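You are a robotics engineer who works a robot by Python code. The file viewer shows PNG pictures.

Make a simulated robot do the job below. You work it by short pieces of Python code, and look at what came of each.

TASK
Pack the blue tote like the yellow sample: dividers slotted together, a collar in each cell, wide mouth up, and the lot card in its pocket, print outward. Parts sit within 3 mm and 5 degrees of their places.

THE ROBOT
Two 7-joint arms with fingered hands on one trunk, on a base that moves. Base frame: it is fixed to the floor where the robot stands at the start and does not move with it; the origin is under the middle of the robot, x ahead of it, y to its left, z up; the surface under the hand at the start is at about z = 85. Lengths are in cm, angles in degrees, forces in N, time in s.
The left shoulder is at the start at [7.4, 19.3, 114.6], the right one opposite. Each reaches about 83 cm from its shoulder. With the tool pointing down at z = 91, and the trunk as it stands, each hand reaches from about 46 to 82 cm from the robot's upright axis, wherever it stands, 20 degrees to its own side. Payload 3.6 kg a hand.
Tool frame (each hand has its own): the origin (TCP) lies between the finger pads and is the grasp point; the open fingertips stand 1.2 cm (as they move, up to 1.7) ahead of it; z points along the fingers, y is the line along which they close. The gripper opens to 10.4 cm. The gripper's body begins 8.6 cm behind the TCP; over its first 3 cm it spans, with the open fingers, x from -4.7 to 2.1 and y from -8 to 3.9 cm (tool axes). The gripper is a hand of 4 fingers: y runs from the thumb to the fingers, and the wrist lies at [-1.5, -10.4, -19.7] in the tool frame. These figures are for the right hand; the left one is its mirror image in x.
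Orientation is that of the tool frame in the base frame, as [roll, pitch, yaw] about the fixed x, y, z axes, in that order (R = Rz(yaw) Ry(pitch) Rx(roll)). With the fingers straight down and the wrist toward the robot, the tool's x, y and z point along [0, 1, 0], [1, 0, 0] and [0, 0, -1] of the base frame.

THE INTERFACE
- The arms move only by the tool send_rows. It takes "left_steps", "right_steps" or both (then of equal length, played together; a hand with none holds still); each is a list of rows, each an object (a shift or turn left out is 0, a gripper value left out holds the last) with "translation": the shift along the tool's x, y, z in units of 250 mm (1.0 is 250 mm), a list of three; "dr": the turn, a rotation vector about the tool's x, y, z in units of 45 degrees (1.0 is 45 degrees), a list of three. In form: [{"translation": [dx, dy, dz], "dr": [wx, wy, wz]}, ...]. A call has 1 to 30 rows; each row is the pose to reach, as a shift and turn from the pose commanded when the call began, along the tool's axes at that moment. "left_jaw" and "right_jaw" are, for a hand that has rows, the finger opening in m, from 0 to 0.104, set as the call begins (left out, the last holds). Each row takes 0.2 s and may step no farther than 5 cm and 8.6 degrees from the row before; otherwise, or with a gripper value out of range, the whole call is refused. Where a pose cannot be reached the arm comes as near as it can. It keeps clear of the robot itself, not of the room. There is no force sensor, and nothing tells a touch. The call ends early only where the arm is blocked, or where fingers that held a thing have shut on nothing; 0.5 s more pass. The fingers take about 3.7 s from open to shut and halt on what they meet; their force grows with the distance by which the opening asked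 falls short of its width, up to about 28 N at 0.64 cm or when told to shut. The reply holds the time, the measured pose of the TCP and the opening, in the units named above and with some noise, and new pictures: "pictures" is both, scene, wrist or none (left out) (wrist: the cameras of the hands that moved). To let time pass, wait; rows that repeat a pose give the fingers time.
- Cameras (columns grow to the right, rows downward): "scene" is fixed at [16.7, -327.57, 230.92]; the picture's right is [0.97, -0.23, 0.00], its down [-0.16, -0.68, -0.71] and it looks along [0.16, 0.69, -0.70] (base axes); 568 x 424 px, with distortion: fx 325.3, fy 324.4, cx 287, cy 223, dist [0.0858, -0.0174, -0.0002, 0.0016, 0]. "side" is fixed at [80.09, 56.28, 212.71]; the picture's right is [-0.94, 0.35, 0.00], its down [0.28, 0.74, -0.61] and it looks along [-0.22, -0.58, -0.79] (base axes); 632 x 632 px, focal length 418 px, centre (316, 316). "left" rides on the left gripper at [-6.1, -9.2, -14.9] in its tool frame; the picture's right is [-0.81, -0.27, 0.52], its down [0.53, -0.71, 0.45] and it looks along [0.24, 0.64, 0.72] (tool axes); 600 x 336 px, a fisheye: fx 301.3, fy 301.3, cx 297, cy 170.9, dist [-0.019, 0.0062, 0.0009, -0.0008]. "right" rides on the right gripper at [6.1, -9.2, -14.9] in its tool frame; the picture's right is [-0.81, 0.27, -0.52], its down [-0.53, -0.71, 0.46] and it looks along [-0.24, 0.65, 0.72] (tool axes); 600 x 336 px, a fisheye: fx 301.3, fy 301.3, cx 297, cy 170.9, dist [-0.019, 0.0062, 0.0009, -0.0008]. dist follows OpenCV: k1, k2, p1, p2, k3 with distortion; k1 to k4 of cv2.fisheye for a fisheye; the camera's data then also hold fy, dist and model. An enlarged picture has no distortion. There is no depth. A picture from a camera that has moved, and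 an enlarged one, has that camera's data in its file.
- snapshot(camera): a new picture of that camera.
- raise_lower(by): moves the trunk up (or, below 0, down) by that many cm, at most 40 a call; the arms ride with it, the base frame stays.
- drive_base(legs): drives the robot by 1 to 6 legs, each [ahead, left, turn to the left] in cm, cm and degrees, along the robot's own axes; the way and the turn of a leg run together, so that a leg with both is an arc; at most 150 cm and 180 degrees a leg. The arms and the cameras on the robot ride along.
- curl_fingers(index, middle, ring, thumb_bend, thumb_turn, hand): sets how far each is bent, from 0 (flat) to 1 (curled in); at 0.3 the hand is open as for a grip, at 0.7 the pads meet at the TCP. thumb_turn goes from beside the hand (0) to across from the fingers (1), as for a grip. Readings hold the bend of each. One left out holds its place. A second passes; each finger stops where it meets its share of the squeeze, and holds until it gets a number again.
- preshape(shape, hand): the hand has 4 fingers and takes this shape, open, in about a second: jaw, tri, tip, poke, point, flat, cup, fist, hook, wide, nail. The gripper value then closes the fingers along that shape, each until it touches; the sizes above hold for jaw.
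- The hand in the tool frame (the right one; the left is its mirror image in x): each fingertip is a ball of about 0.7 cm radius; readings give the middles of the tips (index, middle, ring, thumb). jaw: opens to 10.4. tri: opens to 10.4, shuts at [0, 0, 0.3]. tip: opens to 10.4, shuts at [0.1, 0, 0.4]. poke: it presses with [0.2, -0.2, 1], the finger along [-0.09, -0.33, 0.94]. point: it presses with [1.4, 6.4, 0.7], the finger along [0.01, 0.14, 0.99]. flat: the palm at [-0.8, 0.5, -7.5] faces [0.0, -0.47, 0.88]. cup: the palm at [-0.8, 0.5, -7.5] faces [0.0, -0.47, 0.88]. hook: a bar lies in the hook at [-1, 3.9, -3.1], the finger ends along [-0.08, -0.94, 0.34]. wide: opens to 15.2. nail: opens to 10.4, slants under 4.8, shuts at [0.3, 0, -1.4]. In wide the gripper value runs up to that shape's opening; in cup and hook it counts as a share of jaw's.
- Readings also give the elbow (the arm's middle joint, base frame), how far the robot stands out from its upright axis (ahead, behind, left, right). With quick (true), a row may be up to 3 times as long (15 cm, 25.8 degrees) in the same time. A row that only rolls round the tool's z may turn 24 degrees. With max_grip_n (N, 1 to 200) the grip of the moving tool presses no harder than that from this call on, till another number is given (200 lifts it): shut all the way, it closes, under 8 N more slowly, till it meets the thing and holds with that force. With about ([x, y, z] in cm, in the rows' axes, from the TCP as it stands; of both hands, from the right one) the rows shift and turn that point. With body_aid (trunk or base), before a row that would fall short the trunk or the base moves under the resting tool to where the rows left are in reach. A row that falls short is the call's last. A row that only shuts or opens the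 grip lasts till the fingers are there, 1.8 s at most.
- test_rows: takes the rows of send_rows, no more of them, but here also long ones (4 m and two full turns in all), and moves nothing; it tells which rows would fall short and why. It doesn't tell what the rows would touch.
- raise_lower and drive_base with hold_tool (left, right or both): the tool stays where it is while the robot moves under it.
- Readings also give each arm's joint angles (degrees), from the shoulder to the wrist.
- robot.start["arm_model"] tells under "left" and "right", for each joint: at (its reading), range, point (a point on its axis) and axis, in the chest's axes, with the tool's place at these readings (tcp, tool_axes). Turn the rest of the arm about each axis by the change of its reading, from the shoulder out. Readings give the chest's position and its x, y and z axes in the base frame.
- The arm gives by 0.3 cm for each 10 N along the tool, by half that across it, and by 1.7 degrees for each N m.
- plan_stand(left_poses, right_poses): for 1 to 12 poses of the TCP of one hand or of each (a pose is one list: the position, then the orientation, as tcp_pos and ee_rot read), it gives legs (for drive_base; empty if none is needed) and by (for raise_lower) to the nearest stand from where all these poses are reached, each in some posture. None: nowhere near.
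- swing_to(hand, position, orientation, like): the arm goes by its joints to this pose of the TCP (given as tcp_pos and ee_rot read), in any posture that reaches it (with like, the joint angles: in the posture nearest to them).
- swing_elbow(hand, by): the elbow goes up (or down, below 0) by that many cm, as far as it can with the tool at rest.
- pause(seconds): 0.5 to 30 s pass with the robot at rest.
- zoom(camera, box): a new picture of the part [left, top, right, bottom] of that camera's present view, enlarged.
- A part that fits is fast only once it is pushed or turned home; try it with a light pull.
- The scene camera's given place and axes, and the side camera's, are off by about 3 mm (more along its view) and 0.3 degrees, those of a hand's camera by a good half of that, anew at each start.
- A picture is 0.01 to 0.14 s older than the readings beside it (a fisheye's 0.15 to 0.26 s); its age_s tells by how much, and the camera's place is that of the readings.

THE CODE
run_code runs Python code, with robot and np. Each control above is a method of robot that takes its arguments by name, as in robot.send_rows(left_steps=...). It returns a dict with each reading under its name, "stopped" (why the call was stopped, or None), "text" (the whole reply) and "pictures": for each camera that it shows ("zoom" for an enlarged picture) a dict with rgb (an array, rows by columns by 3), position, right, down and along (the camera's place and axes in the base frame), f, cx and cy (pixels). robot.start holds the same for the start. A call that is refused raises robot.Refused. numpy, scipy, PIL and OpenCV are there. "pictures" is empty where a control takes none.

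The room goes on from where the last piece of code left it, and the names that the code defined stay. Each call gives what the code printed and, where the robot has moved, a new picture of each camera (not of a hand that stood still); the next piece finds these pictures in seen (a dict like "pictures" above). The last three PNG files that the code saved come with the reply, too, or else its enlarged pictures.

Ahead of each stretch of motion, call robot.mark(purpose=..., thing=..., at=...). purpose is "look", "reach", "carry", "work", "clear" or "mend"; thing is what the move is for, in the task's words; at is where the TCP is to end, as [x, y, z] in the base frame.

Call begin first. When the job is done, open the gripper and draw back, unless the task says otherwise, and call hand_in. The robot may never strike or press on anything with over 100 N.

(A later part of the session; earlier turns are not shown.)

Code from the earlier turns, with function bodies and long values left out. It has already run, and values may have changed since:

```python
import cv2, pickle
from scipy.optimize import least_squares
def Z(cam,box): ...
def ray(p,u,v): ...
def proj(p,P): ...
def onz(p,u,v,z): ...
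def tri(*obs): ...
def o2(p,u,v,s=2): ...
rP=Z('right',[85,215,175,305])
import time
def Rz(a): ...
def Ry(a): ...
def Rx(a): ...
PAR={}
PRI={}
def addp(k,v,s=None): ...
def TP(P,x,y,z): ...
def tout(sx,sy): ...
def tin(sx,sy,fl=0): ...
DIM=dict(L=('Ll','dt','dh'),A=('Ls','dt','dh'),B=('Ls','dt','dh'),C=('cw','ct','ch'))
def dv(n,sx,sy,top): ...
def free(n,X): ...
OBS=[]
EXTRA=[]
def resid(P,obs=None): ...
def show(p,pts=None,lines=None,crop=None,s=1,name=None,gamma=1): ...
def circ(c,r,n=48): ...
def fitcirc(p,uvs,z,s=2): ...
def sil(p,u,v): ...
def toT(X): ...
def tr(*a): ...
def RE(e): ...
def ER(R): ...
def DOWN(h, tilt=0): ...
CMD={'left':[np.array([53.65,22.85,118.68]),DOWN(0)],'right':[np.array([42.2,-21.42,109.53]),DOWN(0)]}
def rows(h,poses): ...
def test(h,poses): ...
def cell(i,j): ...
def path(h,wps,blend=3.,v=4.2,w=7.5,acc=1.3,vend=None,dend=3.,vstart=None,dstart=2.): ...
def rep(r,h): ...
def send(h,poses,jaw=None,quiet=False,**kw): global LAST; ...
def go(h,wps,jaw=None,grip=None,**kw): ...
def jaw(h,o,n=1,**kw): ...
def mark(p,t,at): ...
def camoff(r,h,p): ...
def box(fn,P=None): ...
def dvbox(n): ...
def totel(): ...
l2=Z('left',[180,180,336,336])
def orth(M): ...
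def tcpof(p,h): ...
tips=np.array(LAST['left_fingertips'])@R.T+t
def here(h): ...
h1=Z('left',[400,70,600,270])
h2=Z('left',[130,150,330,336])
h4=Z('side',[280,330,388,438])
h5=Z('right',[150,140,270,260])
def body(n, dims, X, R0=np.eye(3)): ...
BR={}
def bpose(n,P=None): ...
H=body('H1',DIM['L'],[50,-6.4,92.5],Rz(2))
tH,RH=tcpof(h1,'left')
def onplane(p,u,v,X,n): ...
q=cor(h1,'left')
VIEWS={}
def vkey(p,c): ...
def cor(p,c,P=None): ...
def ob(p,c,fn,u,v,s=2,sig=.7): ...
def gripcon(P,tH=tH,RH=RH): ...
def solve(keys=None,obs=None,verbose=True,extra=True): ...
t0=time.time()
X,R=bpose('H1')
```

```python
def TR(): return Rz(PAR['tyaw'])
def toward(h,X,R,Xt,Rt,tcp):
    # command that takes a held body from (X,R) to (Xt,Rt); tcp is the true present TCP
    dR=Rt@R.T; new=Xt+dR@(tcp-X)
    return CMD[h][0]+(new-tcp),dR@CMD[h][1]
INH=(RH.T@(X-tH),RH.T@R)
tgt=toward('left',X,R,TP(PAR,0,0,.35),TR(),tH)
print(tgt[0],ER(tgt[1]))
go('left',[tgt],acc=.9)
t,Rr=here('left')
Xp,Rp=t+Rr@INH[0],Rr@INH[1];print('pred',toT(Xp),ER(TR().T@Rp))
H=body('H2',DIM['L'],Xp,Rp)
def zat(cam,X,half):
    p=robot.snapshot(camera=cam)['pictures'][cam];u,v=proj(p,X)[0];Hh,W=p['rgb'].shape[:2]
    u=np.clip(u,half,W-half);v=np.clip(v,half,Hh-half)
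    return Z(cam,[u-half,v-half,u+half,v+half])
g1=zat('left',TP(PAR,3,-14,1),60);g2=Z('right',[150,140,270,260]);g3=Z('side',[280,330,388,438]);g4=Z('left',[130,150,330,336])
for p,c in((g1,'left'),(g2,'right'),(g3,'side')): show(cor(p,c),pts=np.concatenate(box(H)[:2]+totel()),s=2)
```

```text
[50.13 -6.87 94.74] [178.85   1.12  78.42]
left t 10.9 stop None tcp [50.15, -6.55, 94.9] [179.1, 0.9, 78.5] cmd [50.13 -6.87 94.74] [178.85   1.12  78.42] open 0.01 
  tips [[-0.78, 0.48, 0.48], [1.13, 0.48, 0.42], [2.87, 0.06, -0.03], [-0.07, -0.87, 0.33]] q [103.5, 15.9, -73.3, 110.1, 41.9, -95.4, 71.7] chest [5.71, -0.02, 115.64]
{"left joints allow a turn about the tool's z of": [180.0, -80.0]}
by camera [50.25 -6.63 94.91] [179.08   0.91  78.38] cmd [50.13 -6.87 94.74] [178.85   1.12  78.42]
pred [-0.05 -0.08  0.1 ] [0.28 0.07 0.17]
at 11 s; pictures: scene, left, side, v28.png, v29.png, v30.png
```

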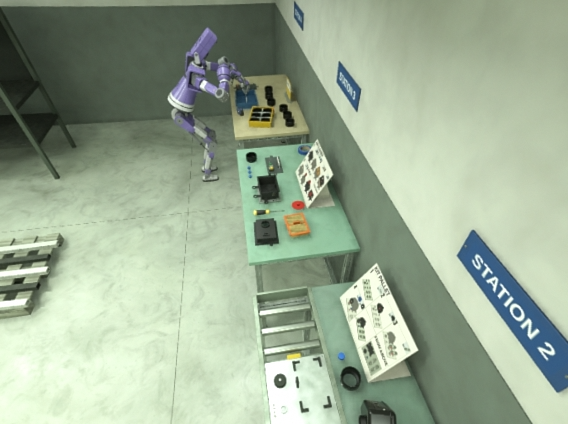

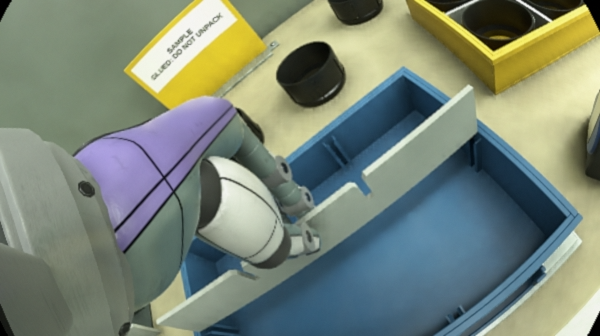

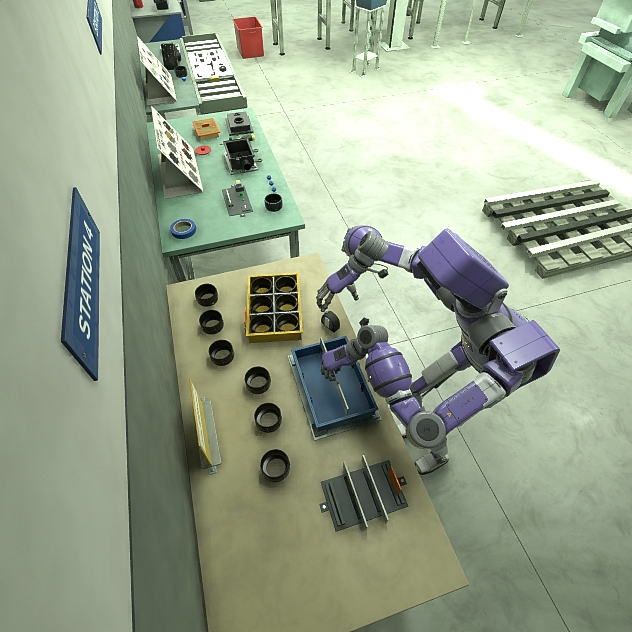

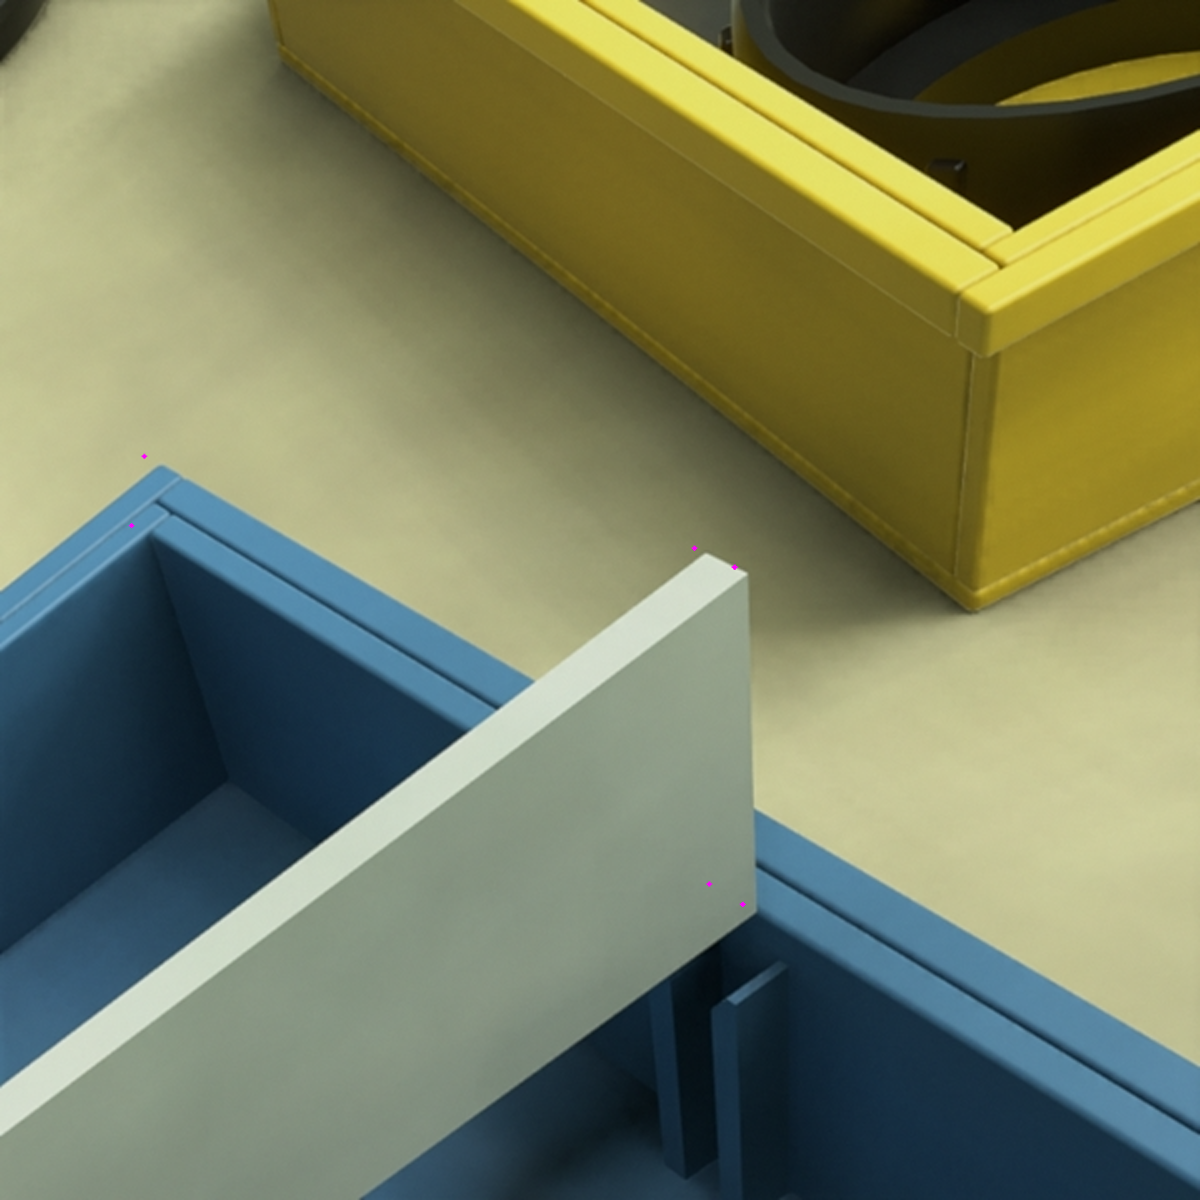

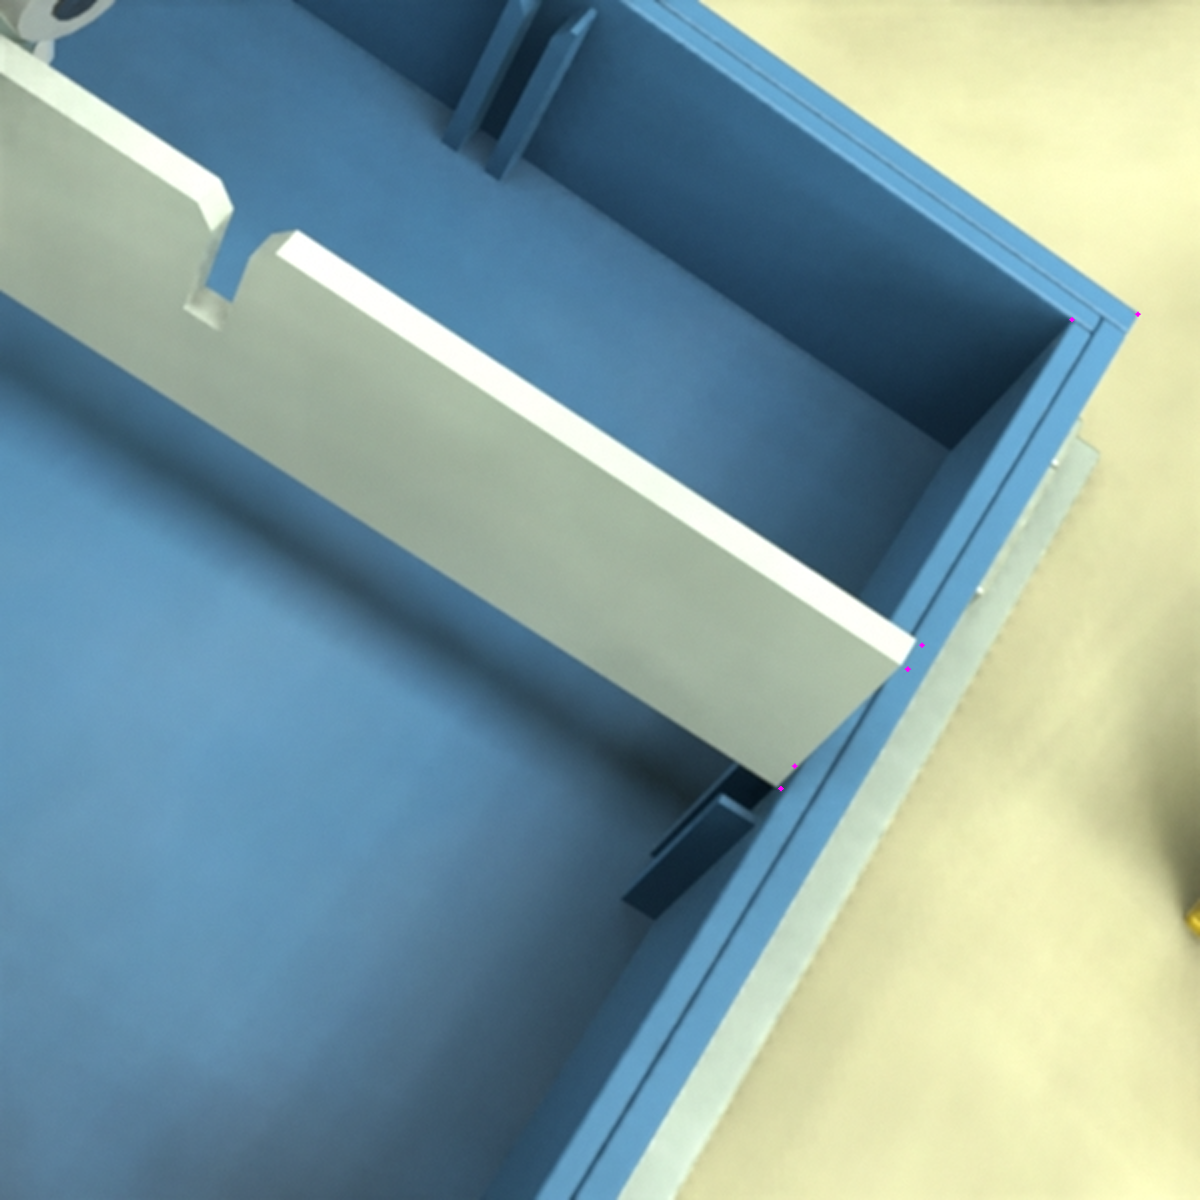

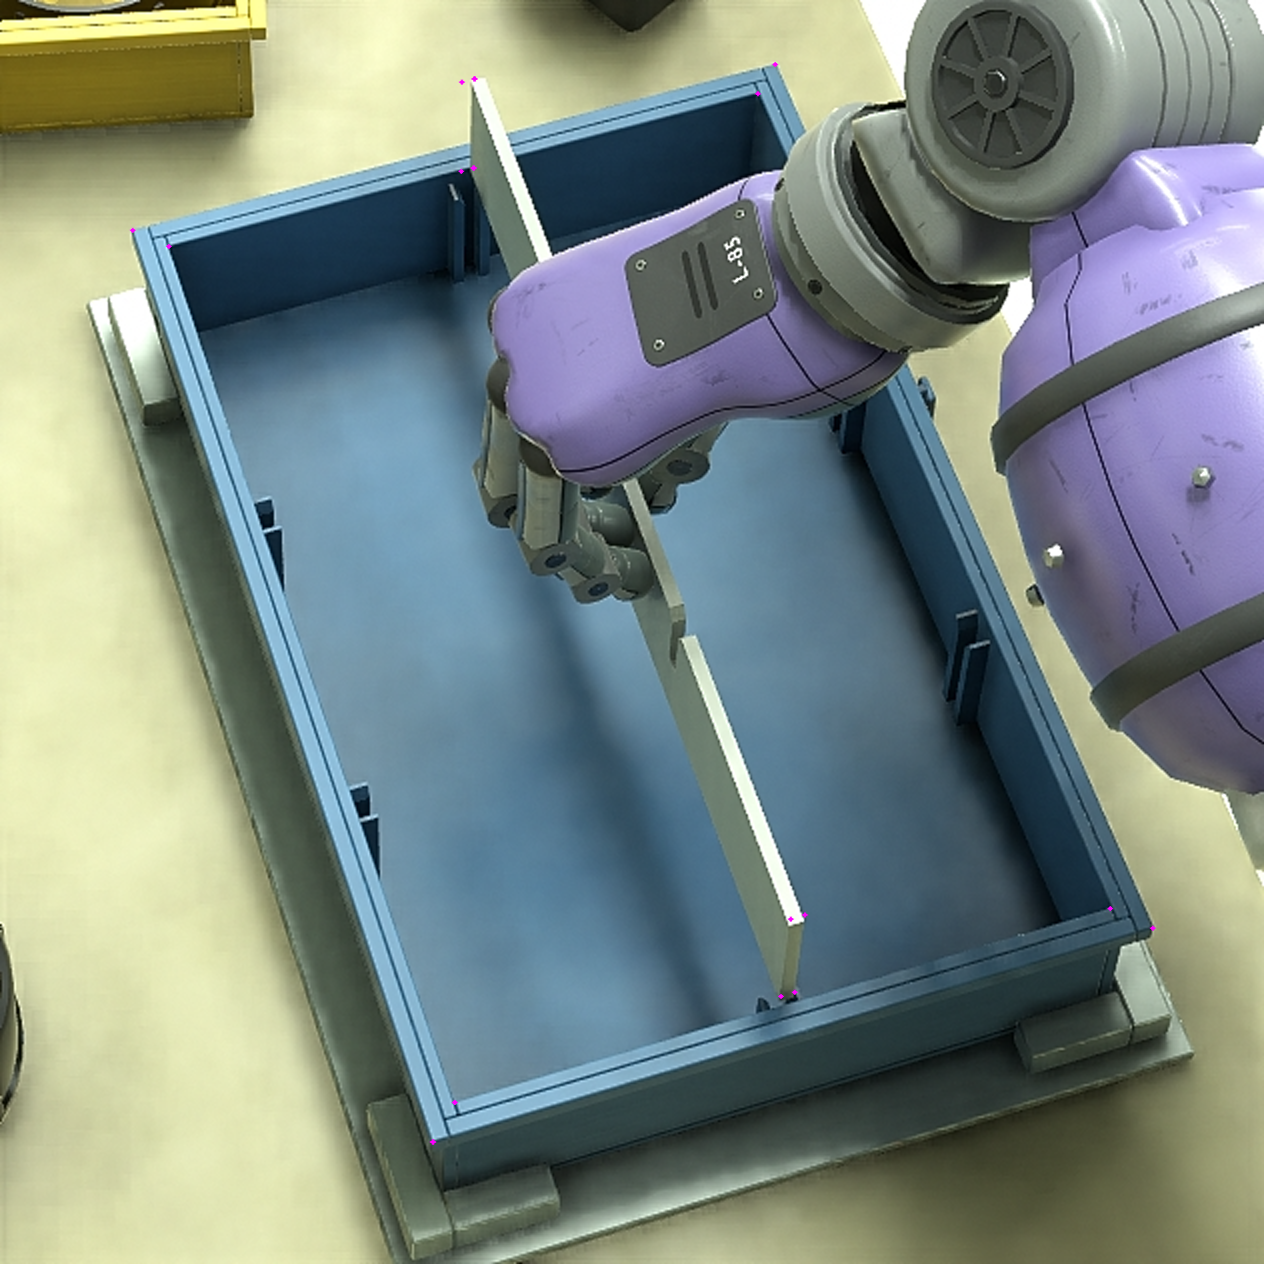

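```python
def loosen():
    for k in PRI:
        if k[0]=='V': PRI[k]=(0,.1 if '_t' in k else .2)
for fn,u,v in [(H(1,-1,1),706,553),(H(-1,-1,1),748,573),(H(-1,-1,0),757,910),(tout(1,-1),161,463),(tin(1,-1),151,533),(tin(1,-1,1),229,780)]: ob(g1,'left',fn,u,v,sig=1)
for fn,u,v in [(H(1,-1,1),917,641),(H(-1,-1,1),902,666),(H(-1,-1,0),777,787)]: ob(g2,'right',fn,u,v)
for fn,u,v in [(H(1,-1,1),471,81),(H(-1,-1,1),484,77),(H(1,1,1),790,922),(H(-1,1,1),804,917),(H(1,1,0),780,1000),(H(-1,1,0),794,996),(H(1,-1,0),470,168)]: ob(g3,'side',fn,u,v)
show(cor(g4,'left'),pts=np.concatenate(box(H)[:2]+totel()),s=2)
loosen();sd=solve(verbose=False)
def state(n):
    X,R=bpose(n);l=PAR[BR[n][1][0]]/2
    print(n,'mid',toT(X),'rot',ER(TR().T@R),'ends',toT(X-R[:,1]*l),toT(X+R[:,1]*l));return X,R
X,R=state('H2');print({k:round(PAR[k],2) for k in PAR if k[0] in 'tV'})
```

```text
rms 0.6074245482674595 max 2.1861761789515253 10
H2 mid [-0.08  0.04  0.3 ] rot [-0.04 -0.09 -0.35] ends [ -0.17 -13.88   0.31] [-0.   13.95  0.29]
{'tx': np.float64(50.15), 'ty': np.float64(-6.41), 'tz': np.float64(91.02), 'tyaw': np.float64(-3.64), 'ta': np.float64(9.26), 'tb': np.float64(14.03), 'tw': np.float64(0.87), 'td': np.float64(5.08), 'V0_t0': np.float64(0.02), 'V0_r0': np.float64(0.04), 'V0_t1': np.float64(0.02), 'V0_r1': np.float64(0.03), 'V0_t2': np.float64(0.02), 'V0_r2': np.float64(-0.03), 'V1_t0': np.float64(0.06), 'V1_r0': np.float64(-0.03), 'V1_t1': np.float64(0.01), 'V1_r1': np.float64(0.13), 'V1_t2': np.float64(0.03), 'V1_r2': np.float64(0.01), 'V2_t0': np.float64(-0.02), 'V2_r0': np.float64(0.01), 'V2_t1': np.float64(-0.01), 'V2_r1': np.float64(-0.0), 'V2_t2': np.float64(0.01), 'V2_r2': np.float64(0.12), 'V3_t0': np.float64(-0.03), 'V3_r0': np.float64(0.0), 'V3_t1': np.float64(-0.01), 'V3_r1':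 np.float64(-0.01), 'V3_t2': np.float64(0.03), 'V3_r2': np.float64(0.06), 'V4_t0': np.float64(0.05), 'V4_r0': np.float64(-0.02), 'V4_t1': np.float64(-0.01), 'V4_r1': np.float64(-0.06), 'V4_t2': np.float64(0.04), 'V4_r2': np.float64(0.02), 'V5_t0': np.float64(-0.05), 'V5_r0': np.float64(0.03), 'V5_t1': np.float64(0.0), 'V5_r1': np.float64(-0.32), 'V5_t2': np.float64(-0.14), 'V5_r2': np.float64(-0.21)}
at 11 s; pictures: v31.png
```

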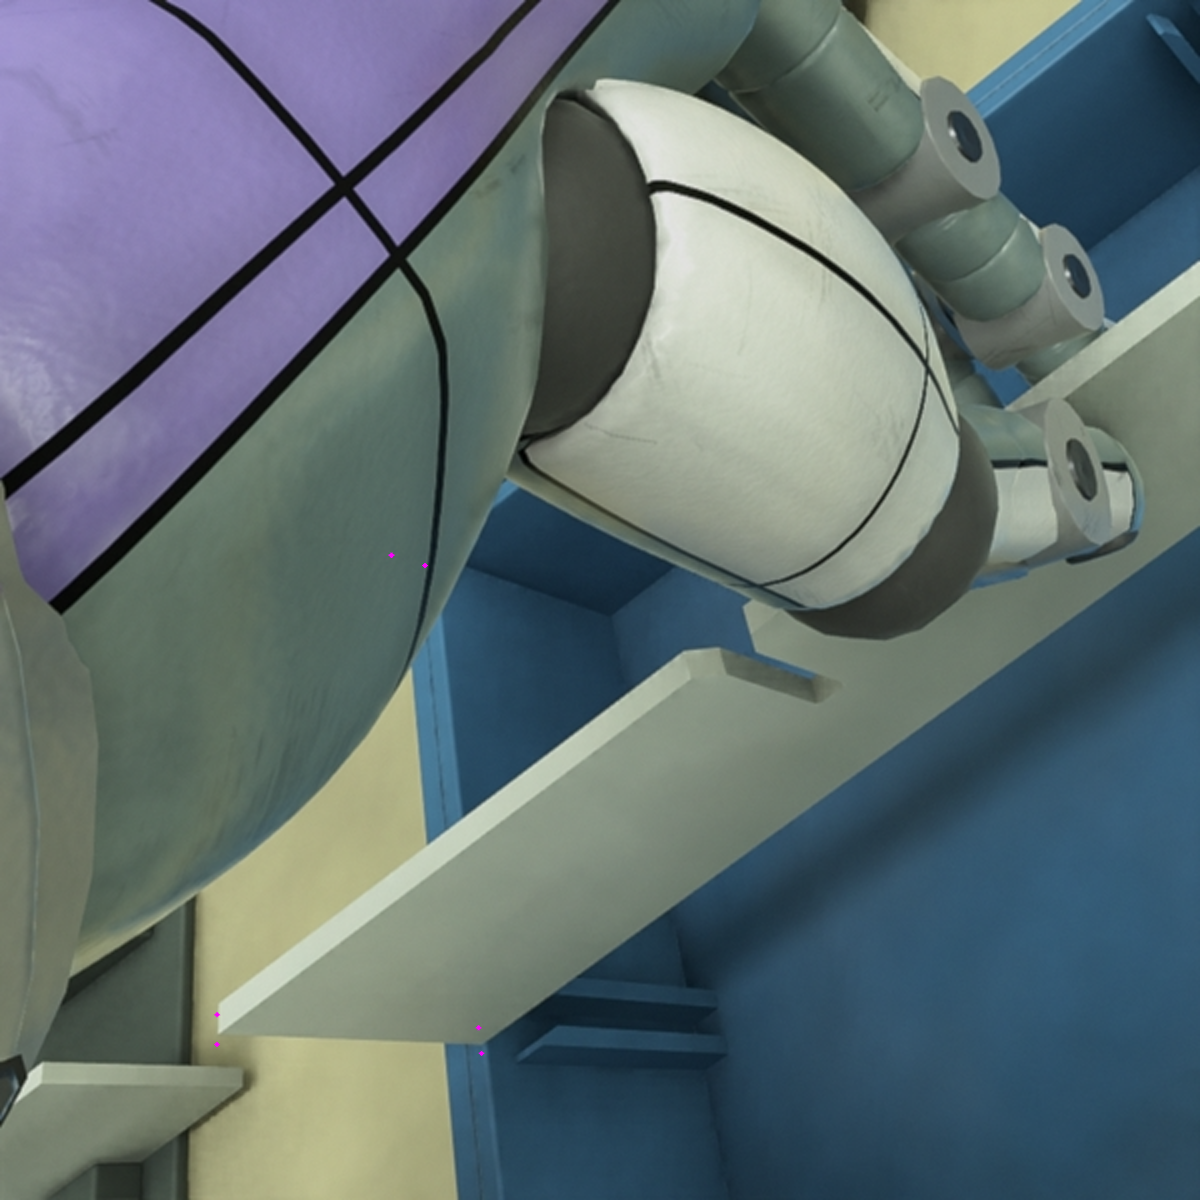

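```python
for fn,u,v in [(H(1,1,1),219,1004),(H(-1,1,1),219,1033),(H(-1,1,0),484,1044),(tin(1,1,1),612,614),(dv('B',1,-1,0),242,1069),(dv('B',-1,-1,0),243,1086),(dv('B',1,-1,1),42,1063)]: ob(g4,'left',fn,u,v,sig=1)
sd=solve(verbose=False);X,R=state('H2')
assert abs(toT(X)[1])<.1
tgt=toward('left',X,R,TP(PAR,0,0,-1.3),TR(),t)
mark('work','long divider',[50.2,-6.7,89.7])
go('left',[tgt],v=.5,w=2,acc=.5)
t,Rr=here('left')
H=body('H3',DIM['L'],TP(PAR,0,0,-1.3),TR())
g2=Z('right',[150,140,270,260]);g3=Z('side',[280,330,388,438])
for p,c in((g2,'right'),(g3,'side')): show(cor(p,c),pts=np.concatenate(box(H)[:2]+totel()),s=2)
```

```text
rms 13.486117978326517 max 160.21388985711485 11
H2 mid [-0.2  -0.01  0.32] rot [-0.75 -0.66 -0.03] ends [ -0.21 -13.9    0.51] [-0.19 13.88  0.14]
left t 12.1 stop None tcp [50.36, -6.61, 93.21] [179.6, 0.5, 78.4] cmd [50.37 -6.93 93.1 ] [179.6    0.47  78.47] open 0.01 
  tips [[-0.49, 0.54, 0.5], [1.13, 0.48, 0.42], [2.82, 0.25, 0.02], [0.12, -0.73, 0.33]] q [102.1, 15.8, -74.5, 108.8, 40.5, -94.0, 71.2] chest [5.7, -0.04, 115.64]
{"left joints allow a turn about the tool's z of": [160.0, -80.0]}
by camera [50.5  -6.79 93.34] [179.48   0.53  78.37] cmd [50.37 -6.93 93.1 ] [179.6    0.47  78.47]
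at 12 s; pictures: scene, left, side, v32.png, v33.png
```

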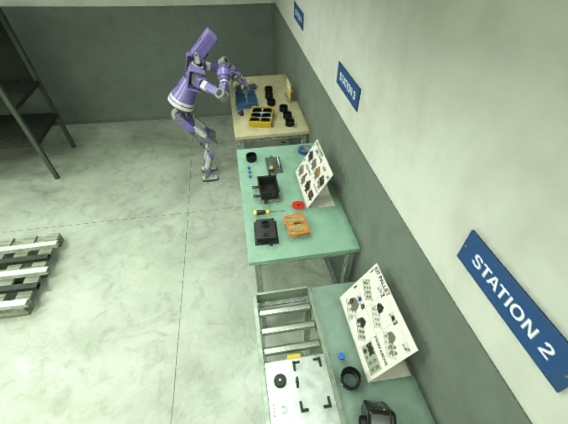

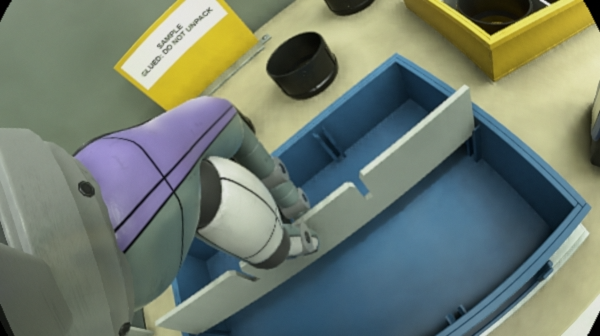

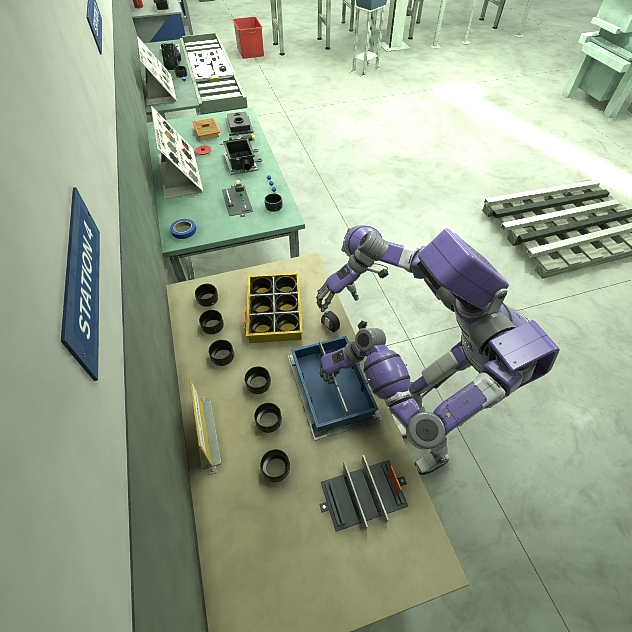

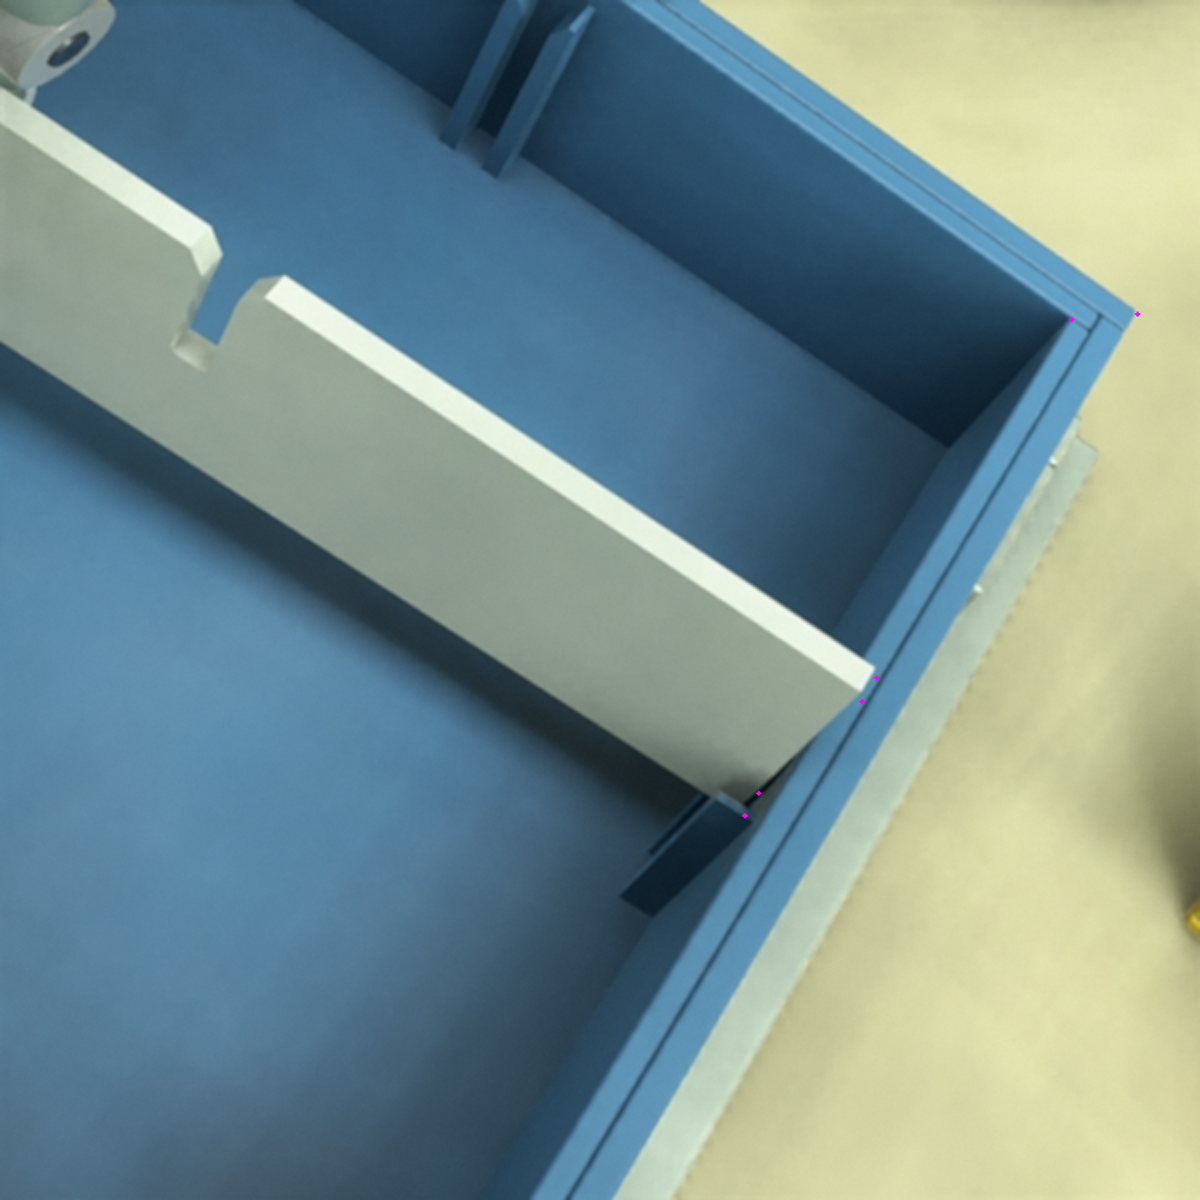

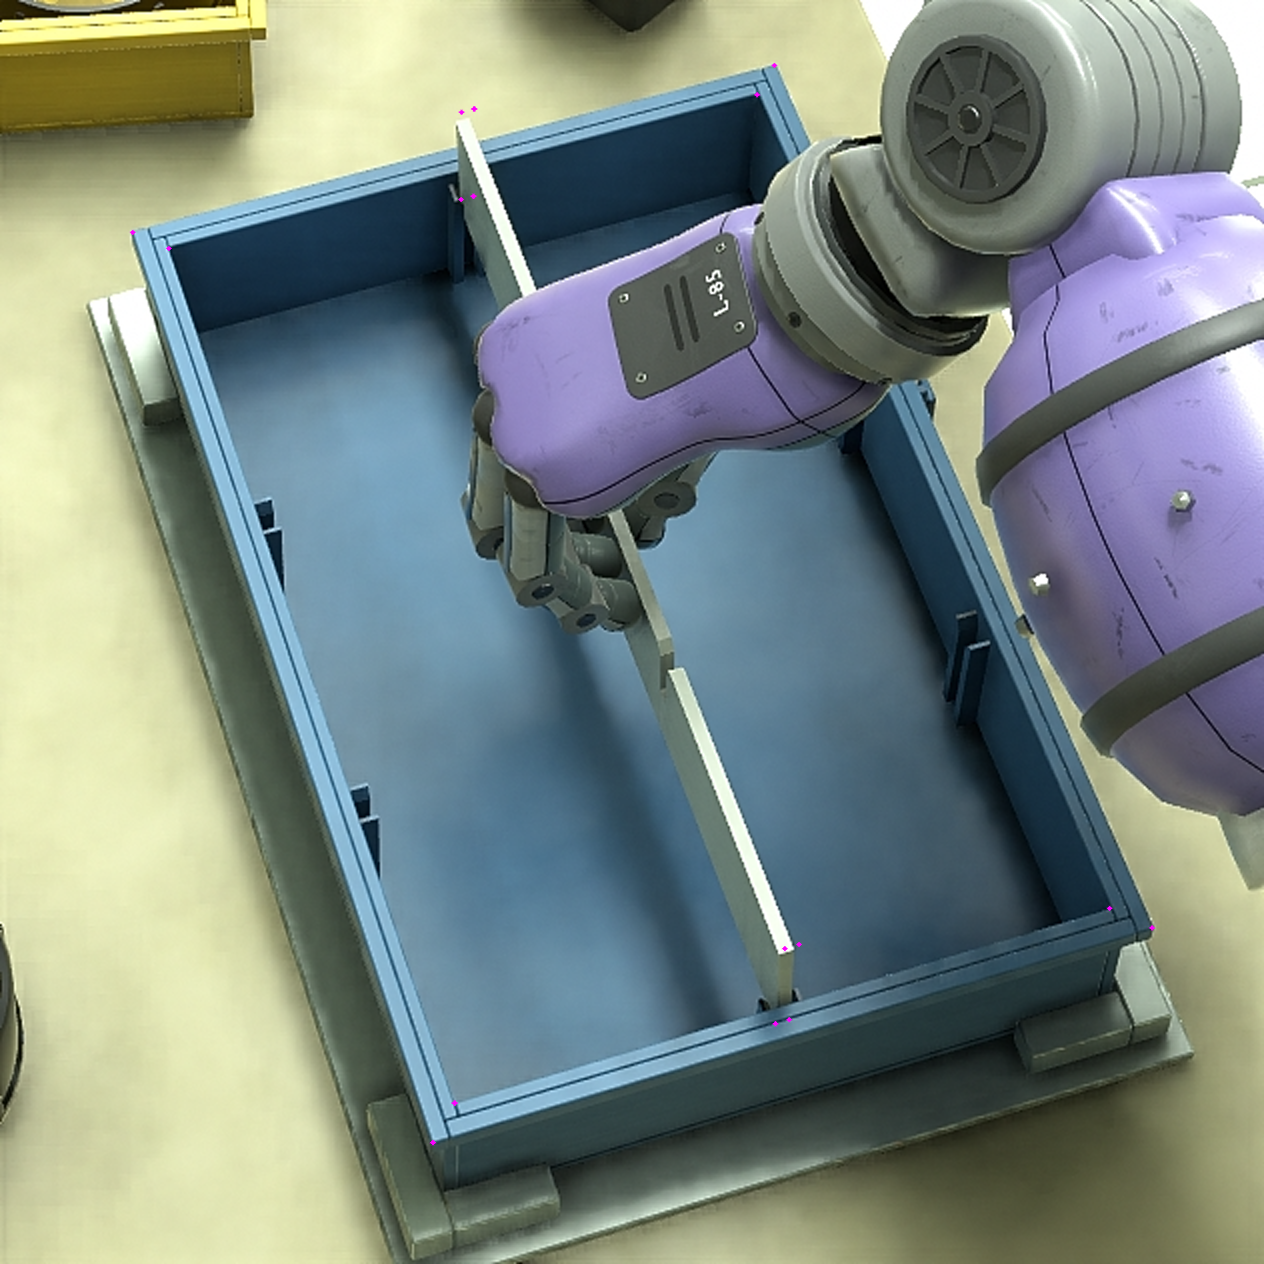

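```python
def outl(th=3):
    for i,(o,r) in enumerate(zip(OBS,resid(PAR))):
        if np.abs(r).max()>th: print(i,o[1],o[3]*2,r)
outl(8)
del OBS[-3:]
for fn,u,v in [(dv('A',1,-1,0),242,1069),(dv('A',-1,-1,0),243,1086),(dv('A',1,-1,1),42,1063)]: ob(g4,'left',fn,u,v,sig=1)
for fn,u,v in [(H(1,-1,1),877,670),(H(-1,-1,1),862,695)]: ob(g2,'right',fn,u,v)
for fn,u,v in [(H(1,-1,1),456,122),(H(-1,-1,1),469,118),(H(1,1,1),779,954),(H(-1,1,1),794,950)]: ob(g3,'side',fn,u,v)
PRI['H3w1']=(0.5,.5)
sd=solve(verbose=False);outl();state('H2');X,R=state('H3')
```

```text
150 left [ 242. 1069.] [  2.89 140.41]
151 left [ 243. 1086.] [  2.36 143.57]
152 left [  42. 1063.] [-10.92 160.21]
rms 0.6244192127277709 max 2.2073123806770973 11
H2 mid [-0.11  0.01  0.24] rot [-0.28 -0.14 -0.2 ] ends [ -0.16 -13.9    0.31] [-0.06 13.92  0.17]
H3 mid [ 0.17  0.11 -1.52] rot [0.48 0.47 0.09] ends [  0.19 -13.8   -1.63] [ 0.15 14.02 -1.4 ]
at 12 s; pictures: none, as the robot has not moved
```

```python
tgt=toward('left',X,R,TP(PAR,0.04,0.02,-5.22),TR(),t)
go('left',[(tgt[0]+[0,0,3],tgt[1]),tgt],v=1.0,w=3,acc=.6,vend=.45,dend=.7,blend=.3)
t,Rr=here('left')
H=body('H4',DIM['L'],TP(PAR,0,0,-5.07),TR())
g2=Z('right',[150,140,270,260]);g3=Z('side',[280,330,388,438])
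for p,c in((g2,'right'),(g3,'side')): show(cor(p,c),pts=np.concatenate(box(H)[:2]+totel()),s=2)
```

```text
left t 14.0 stop None tcp [50.17, -6.67, 89.68] [179.1, 1.0, 78.5] cmd [50.2  -6.97 89.41] [179.07   0.88  78.38] open 0.01 
  tips [[-0.42, 0.43, 0.42], [1.16, 0.55, 0.47], [2.82, 0.25, 0.02], [0.12, -0.73, 0.33]] q [98.9, 16.9, -77.9, 109.0, 36.2, -90.2, 73.0] chest [5.72, -0.02, 115.6]
{"left joints allow a turn about the tool's z of": [180.0, -90.0]}
by camera [50.36 -6.55 89.77] [179.01   0.97  78.37] cmd [50.2  -6.97 89.41] [179.07   0.88  78.38]
at 14 s; pictures: scene, left, side, v34.png, v35.png
```

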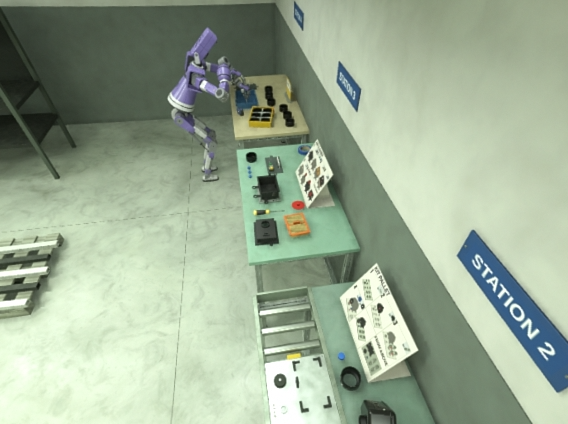

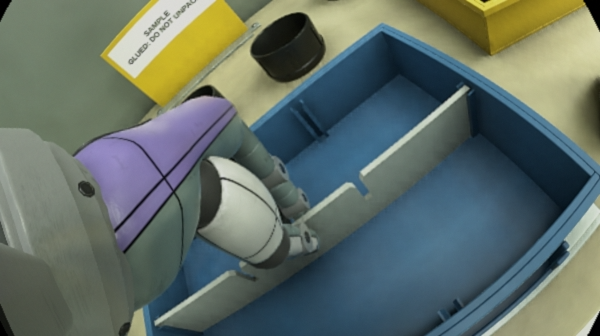

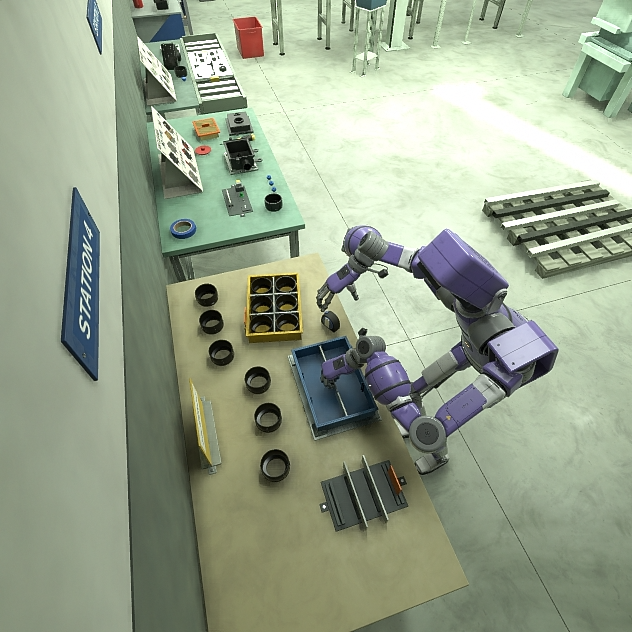

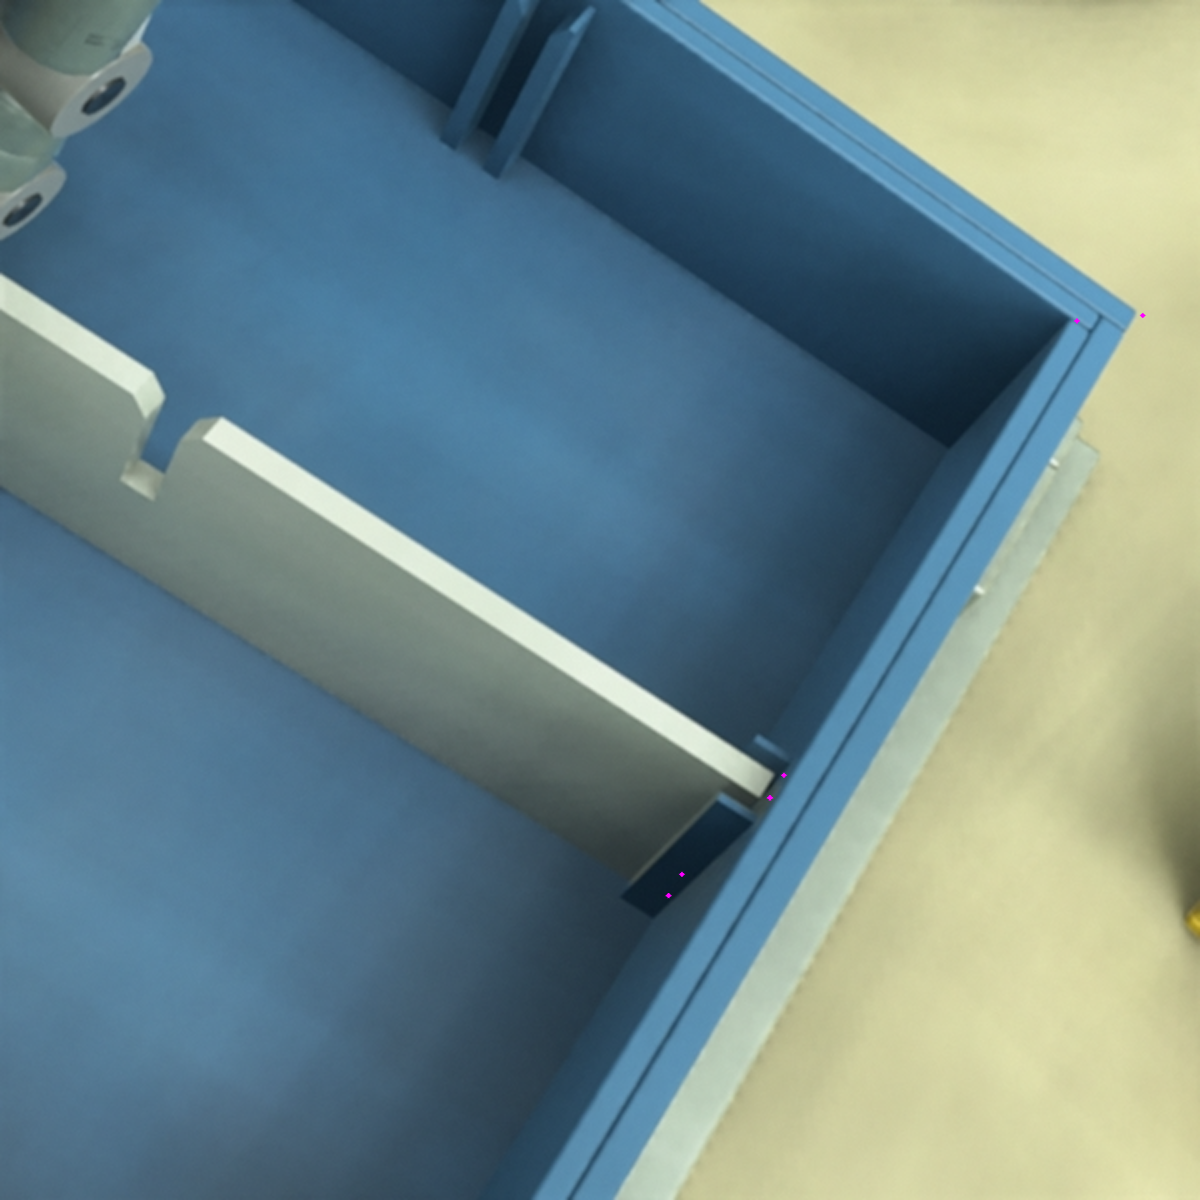

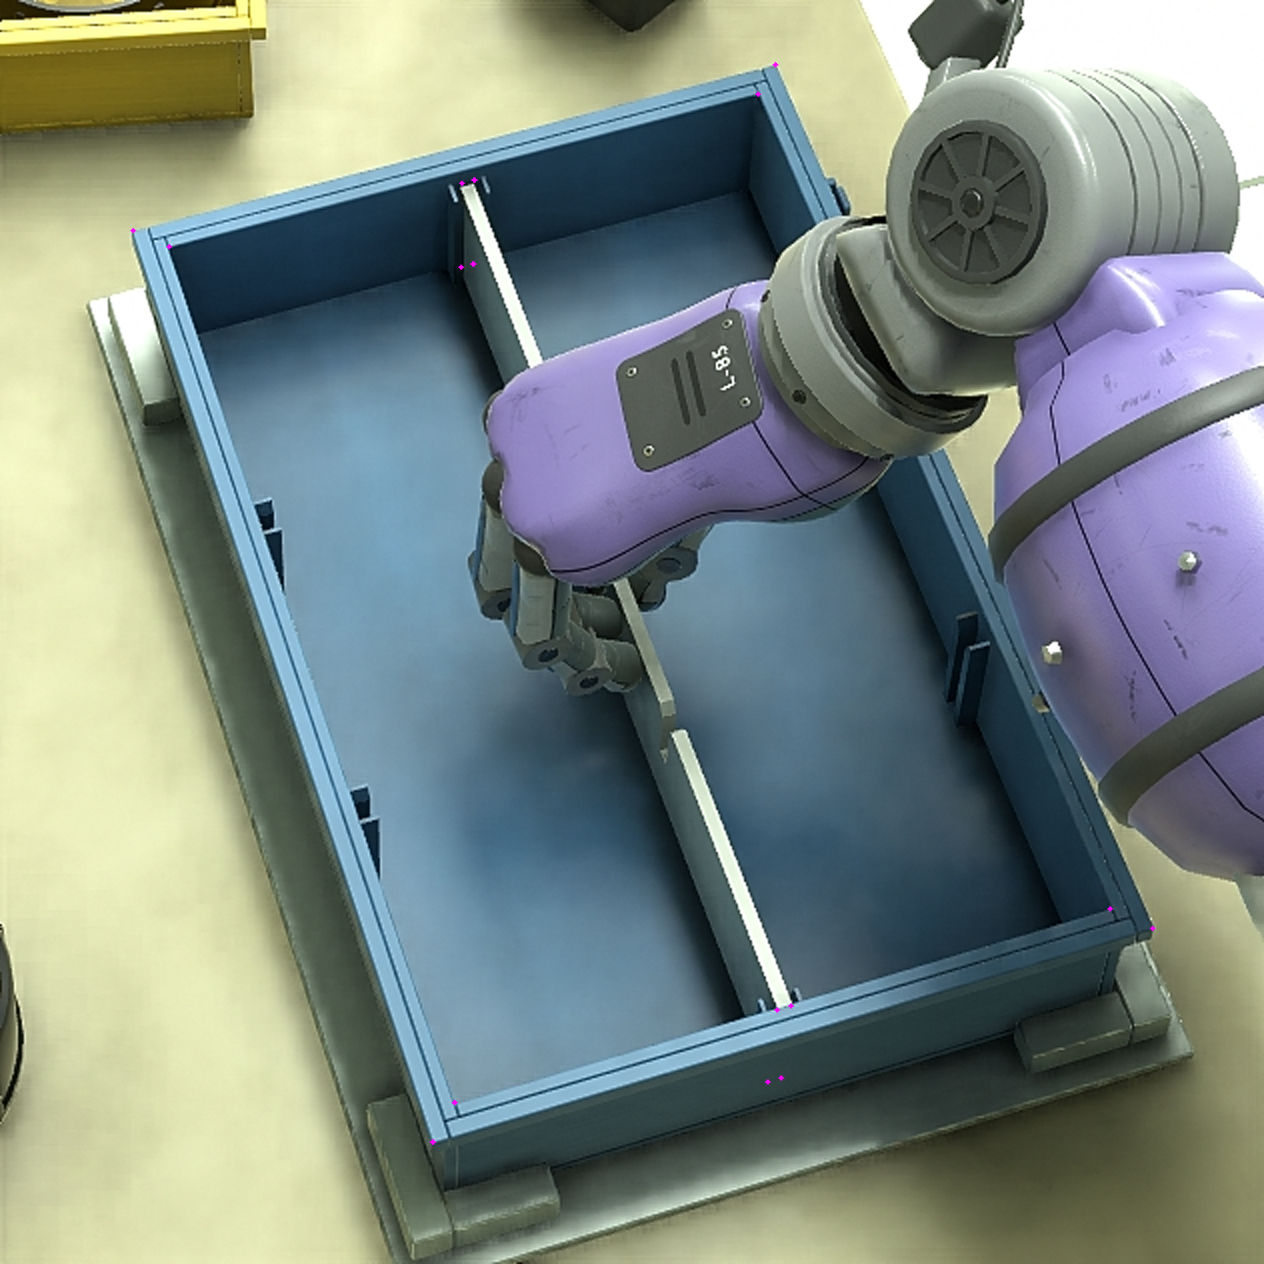

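```python
Y=PAR['tyaw'];print(Y,[round(PAR[k],2) for k in('Ax','Ay','Bx','By','rz')])
OFF=np.array([.13,.12,.22])
def gripat(n,dy,z): return np.array([PAR[n+'x'],PAR[n+'y'],z])+Rz(Y)@[.17,dy,0]-OFF
gA=gripat('A',2.25,89.15);RG=DOWN(Y-7)
mark('clear','long divider',CMD['left'][0]+[0,0,5])
jaw('left',3.0,quiet=True)
mark('reach','short divider',gA)
p0=CMD['left'][0]
go('left',[([*p0[:2],96],CMD['left'][1]),([*gA[:2],96],RG),(gA,RG)],blend=3,vend=1.2,dend=1.5)
here('left')
a1=Z('left',[150,100,550,336])
show(cor(a1,'left'),pts=np.concatenate(dvbox('A')[:2]),s=2)
```

```text
-3.6770094020675073 [np.float64(57.93), np.float64(29.1), np.float64(51.95), np.float64(29.49), np.float64(85.48)]
left t 19.2 stop None tcp [58.19, 31.59, 89.31] [-179.8, 0.2, 79.2] cmd [58.11 31.21 88.93] [180.     0.    79.32] open 2.83 
  tips [[-0.68, 2.22, 0.42], [1.09, 2.21, 0.41], [2.79, 2.23, -0.01], [-0.05, -2.36, 0.33]] q [90.8, 65.0, -62.2, 97.0, 66.0, -57.7, 21.4] chest [5.72, -0.02, 115.59]
{"left joints allow a turn about the tool's z of": [100.0, -160.0]}
by camera [58.25 31.55 89.3 ] [-179.8     0.21   79.2 ] cmd [58.11 31.21 88.93] [180.     0.    79.32]
at 19 s; pictures: scene, left, side, v36.png
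```

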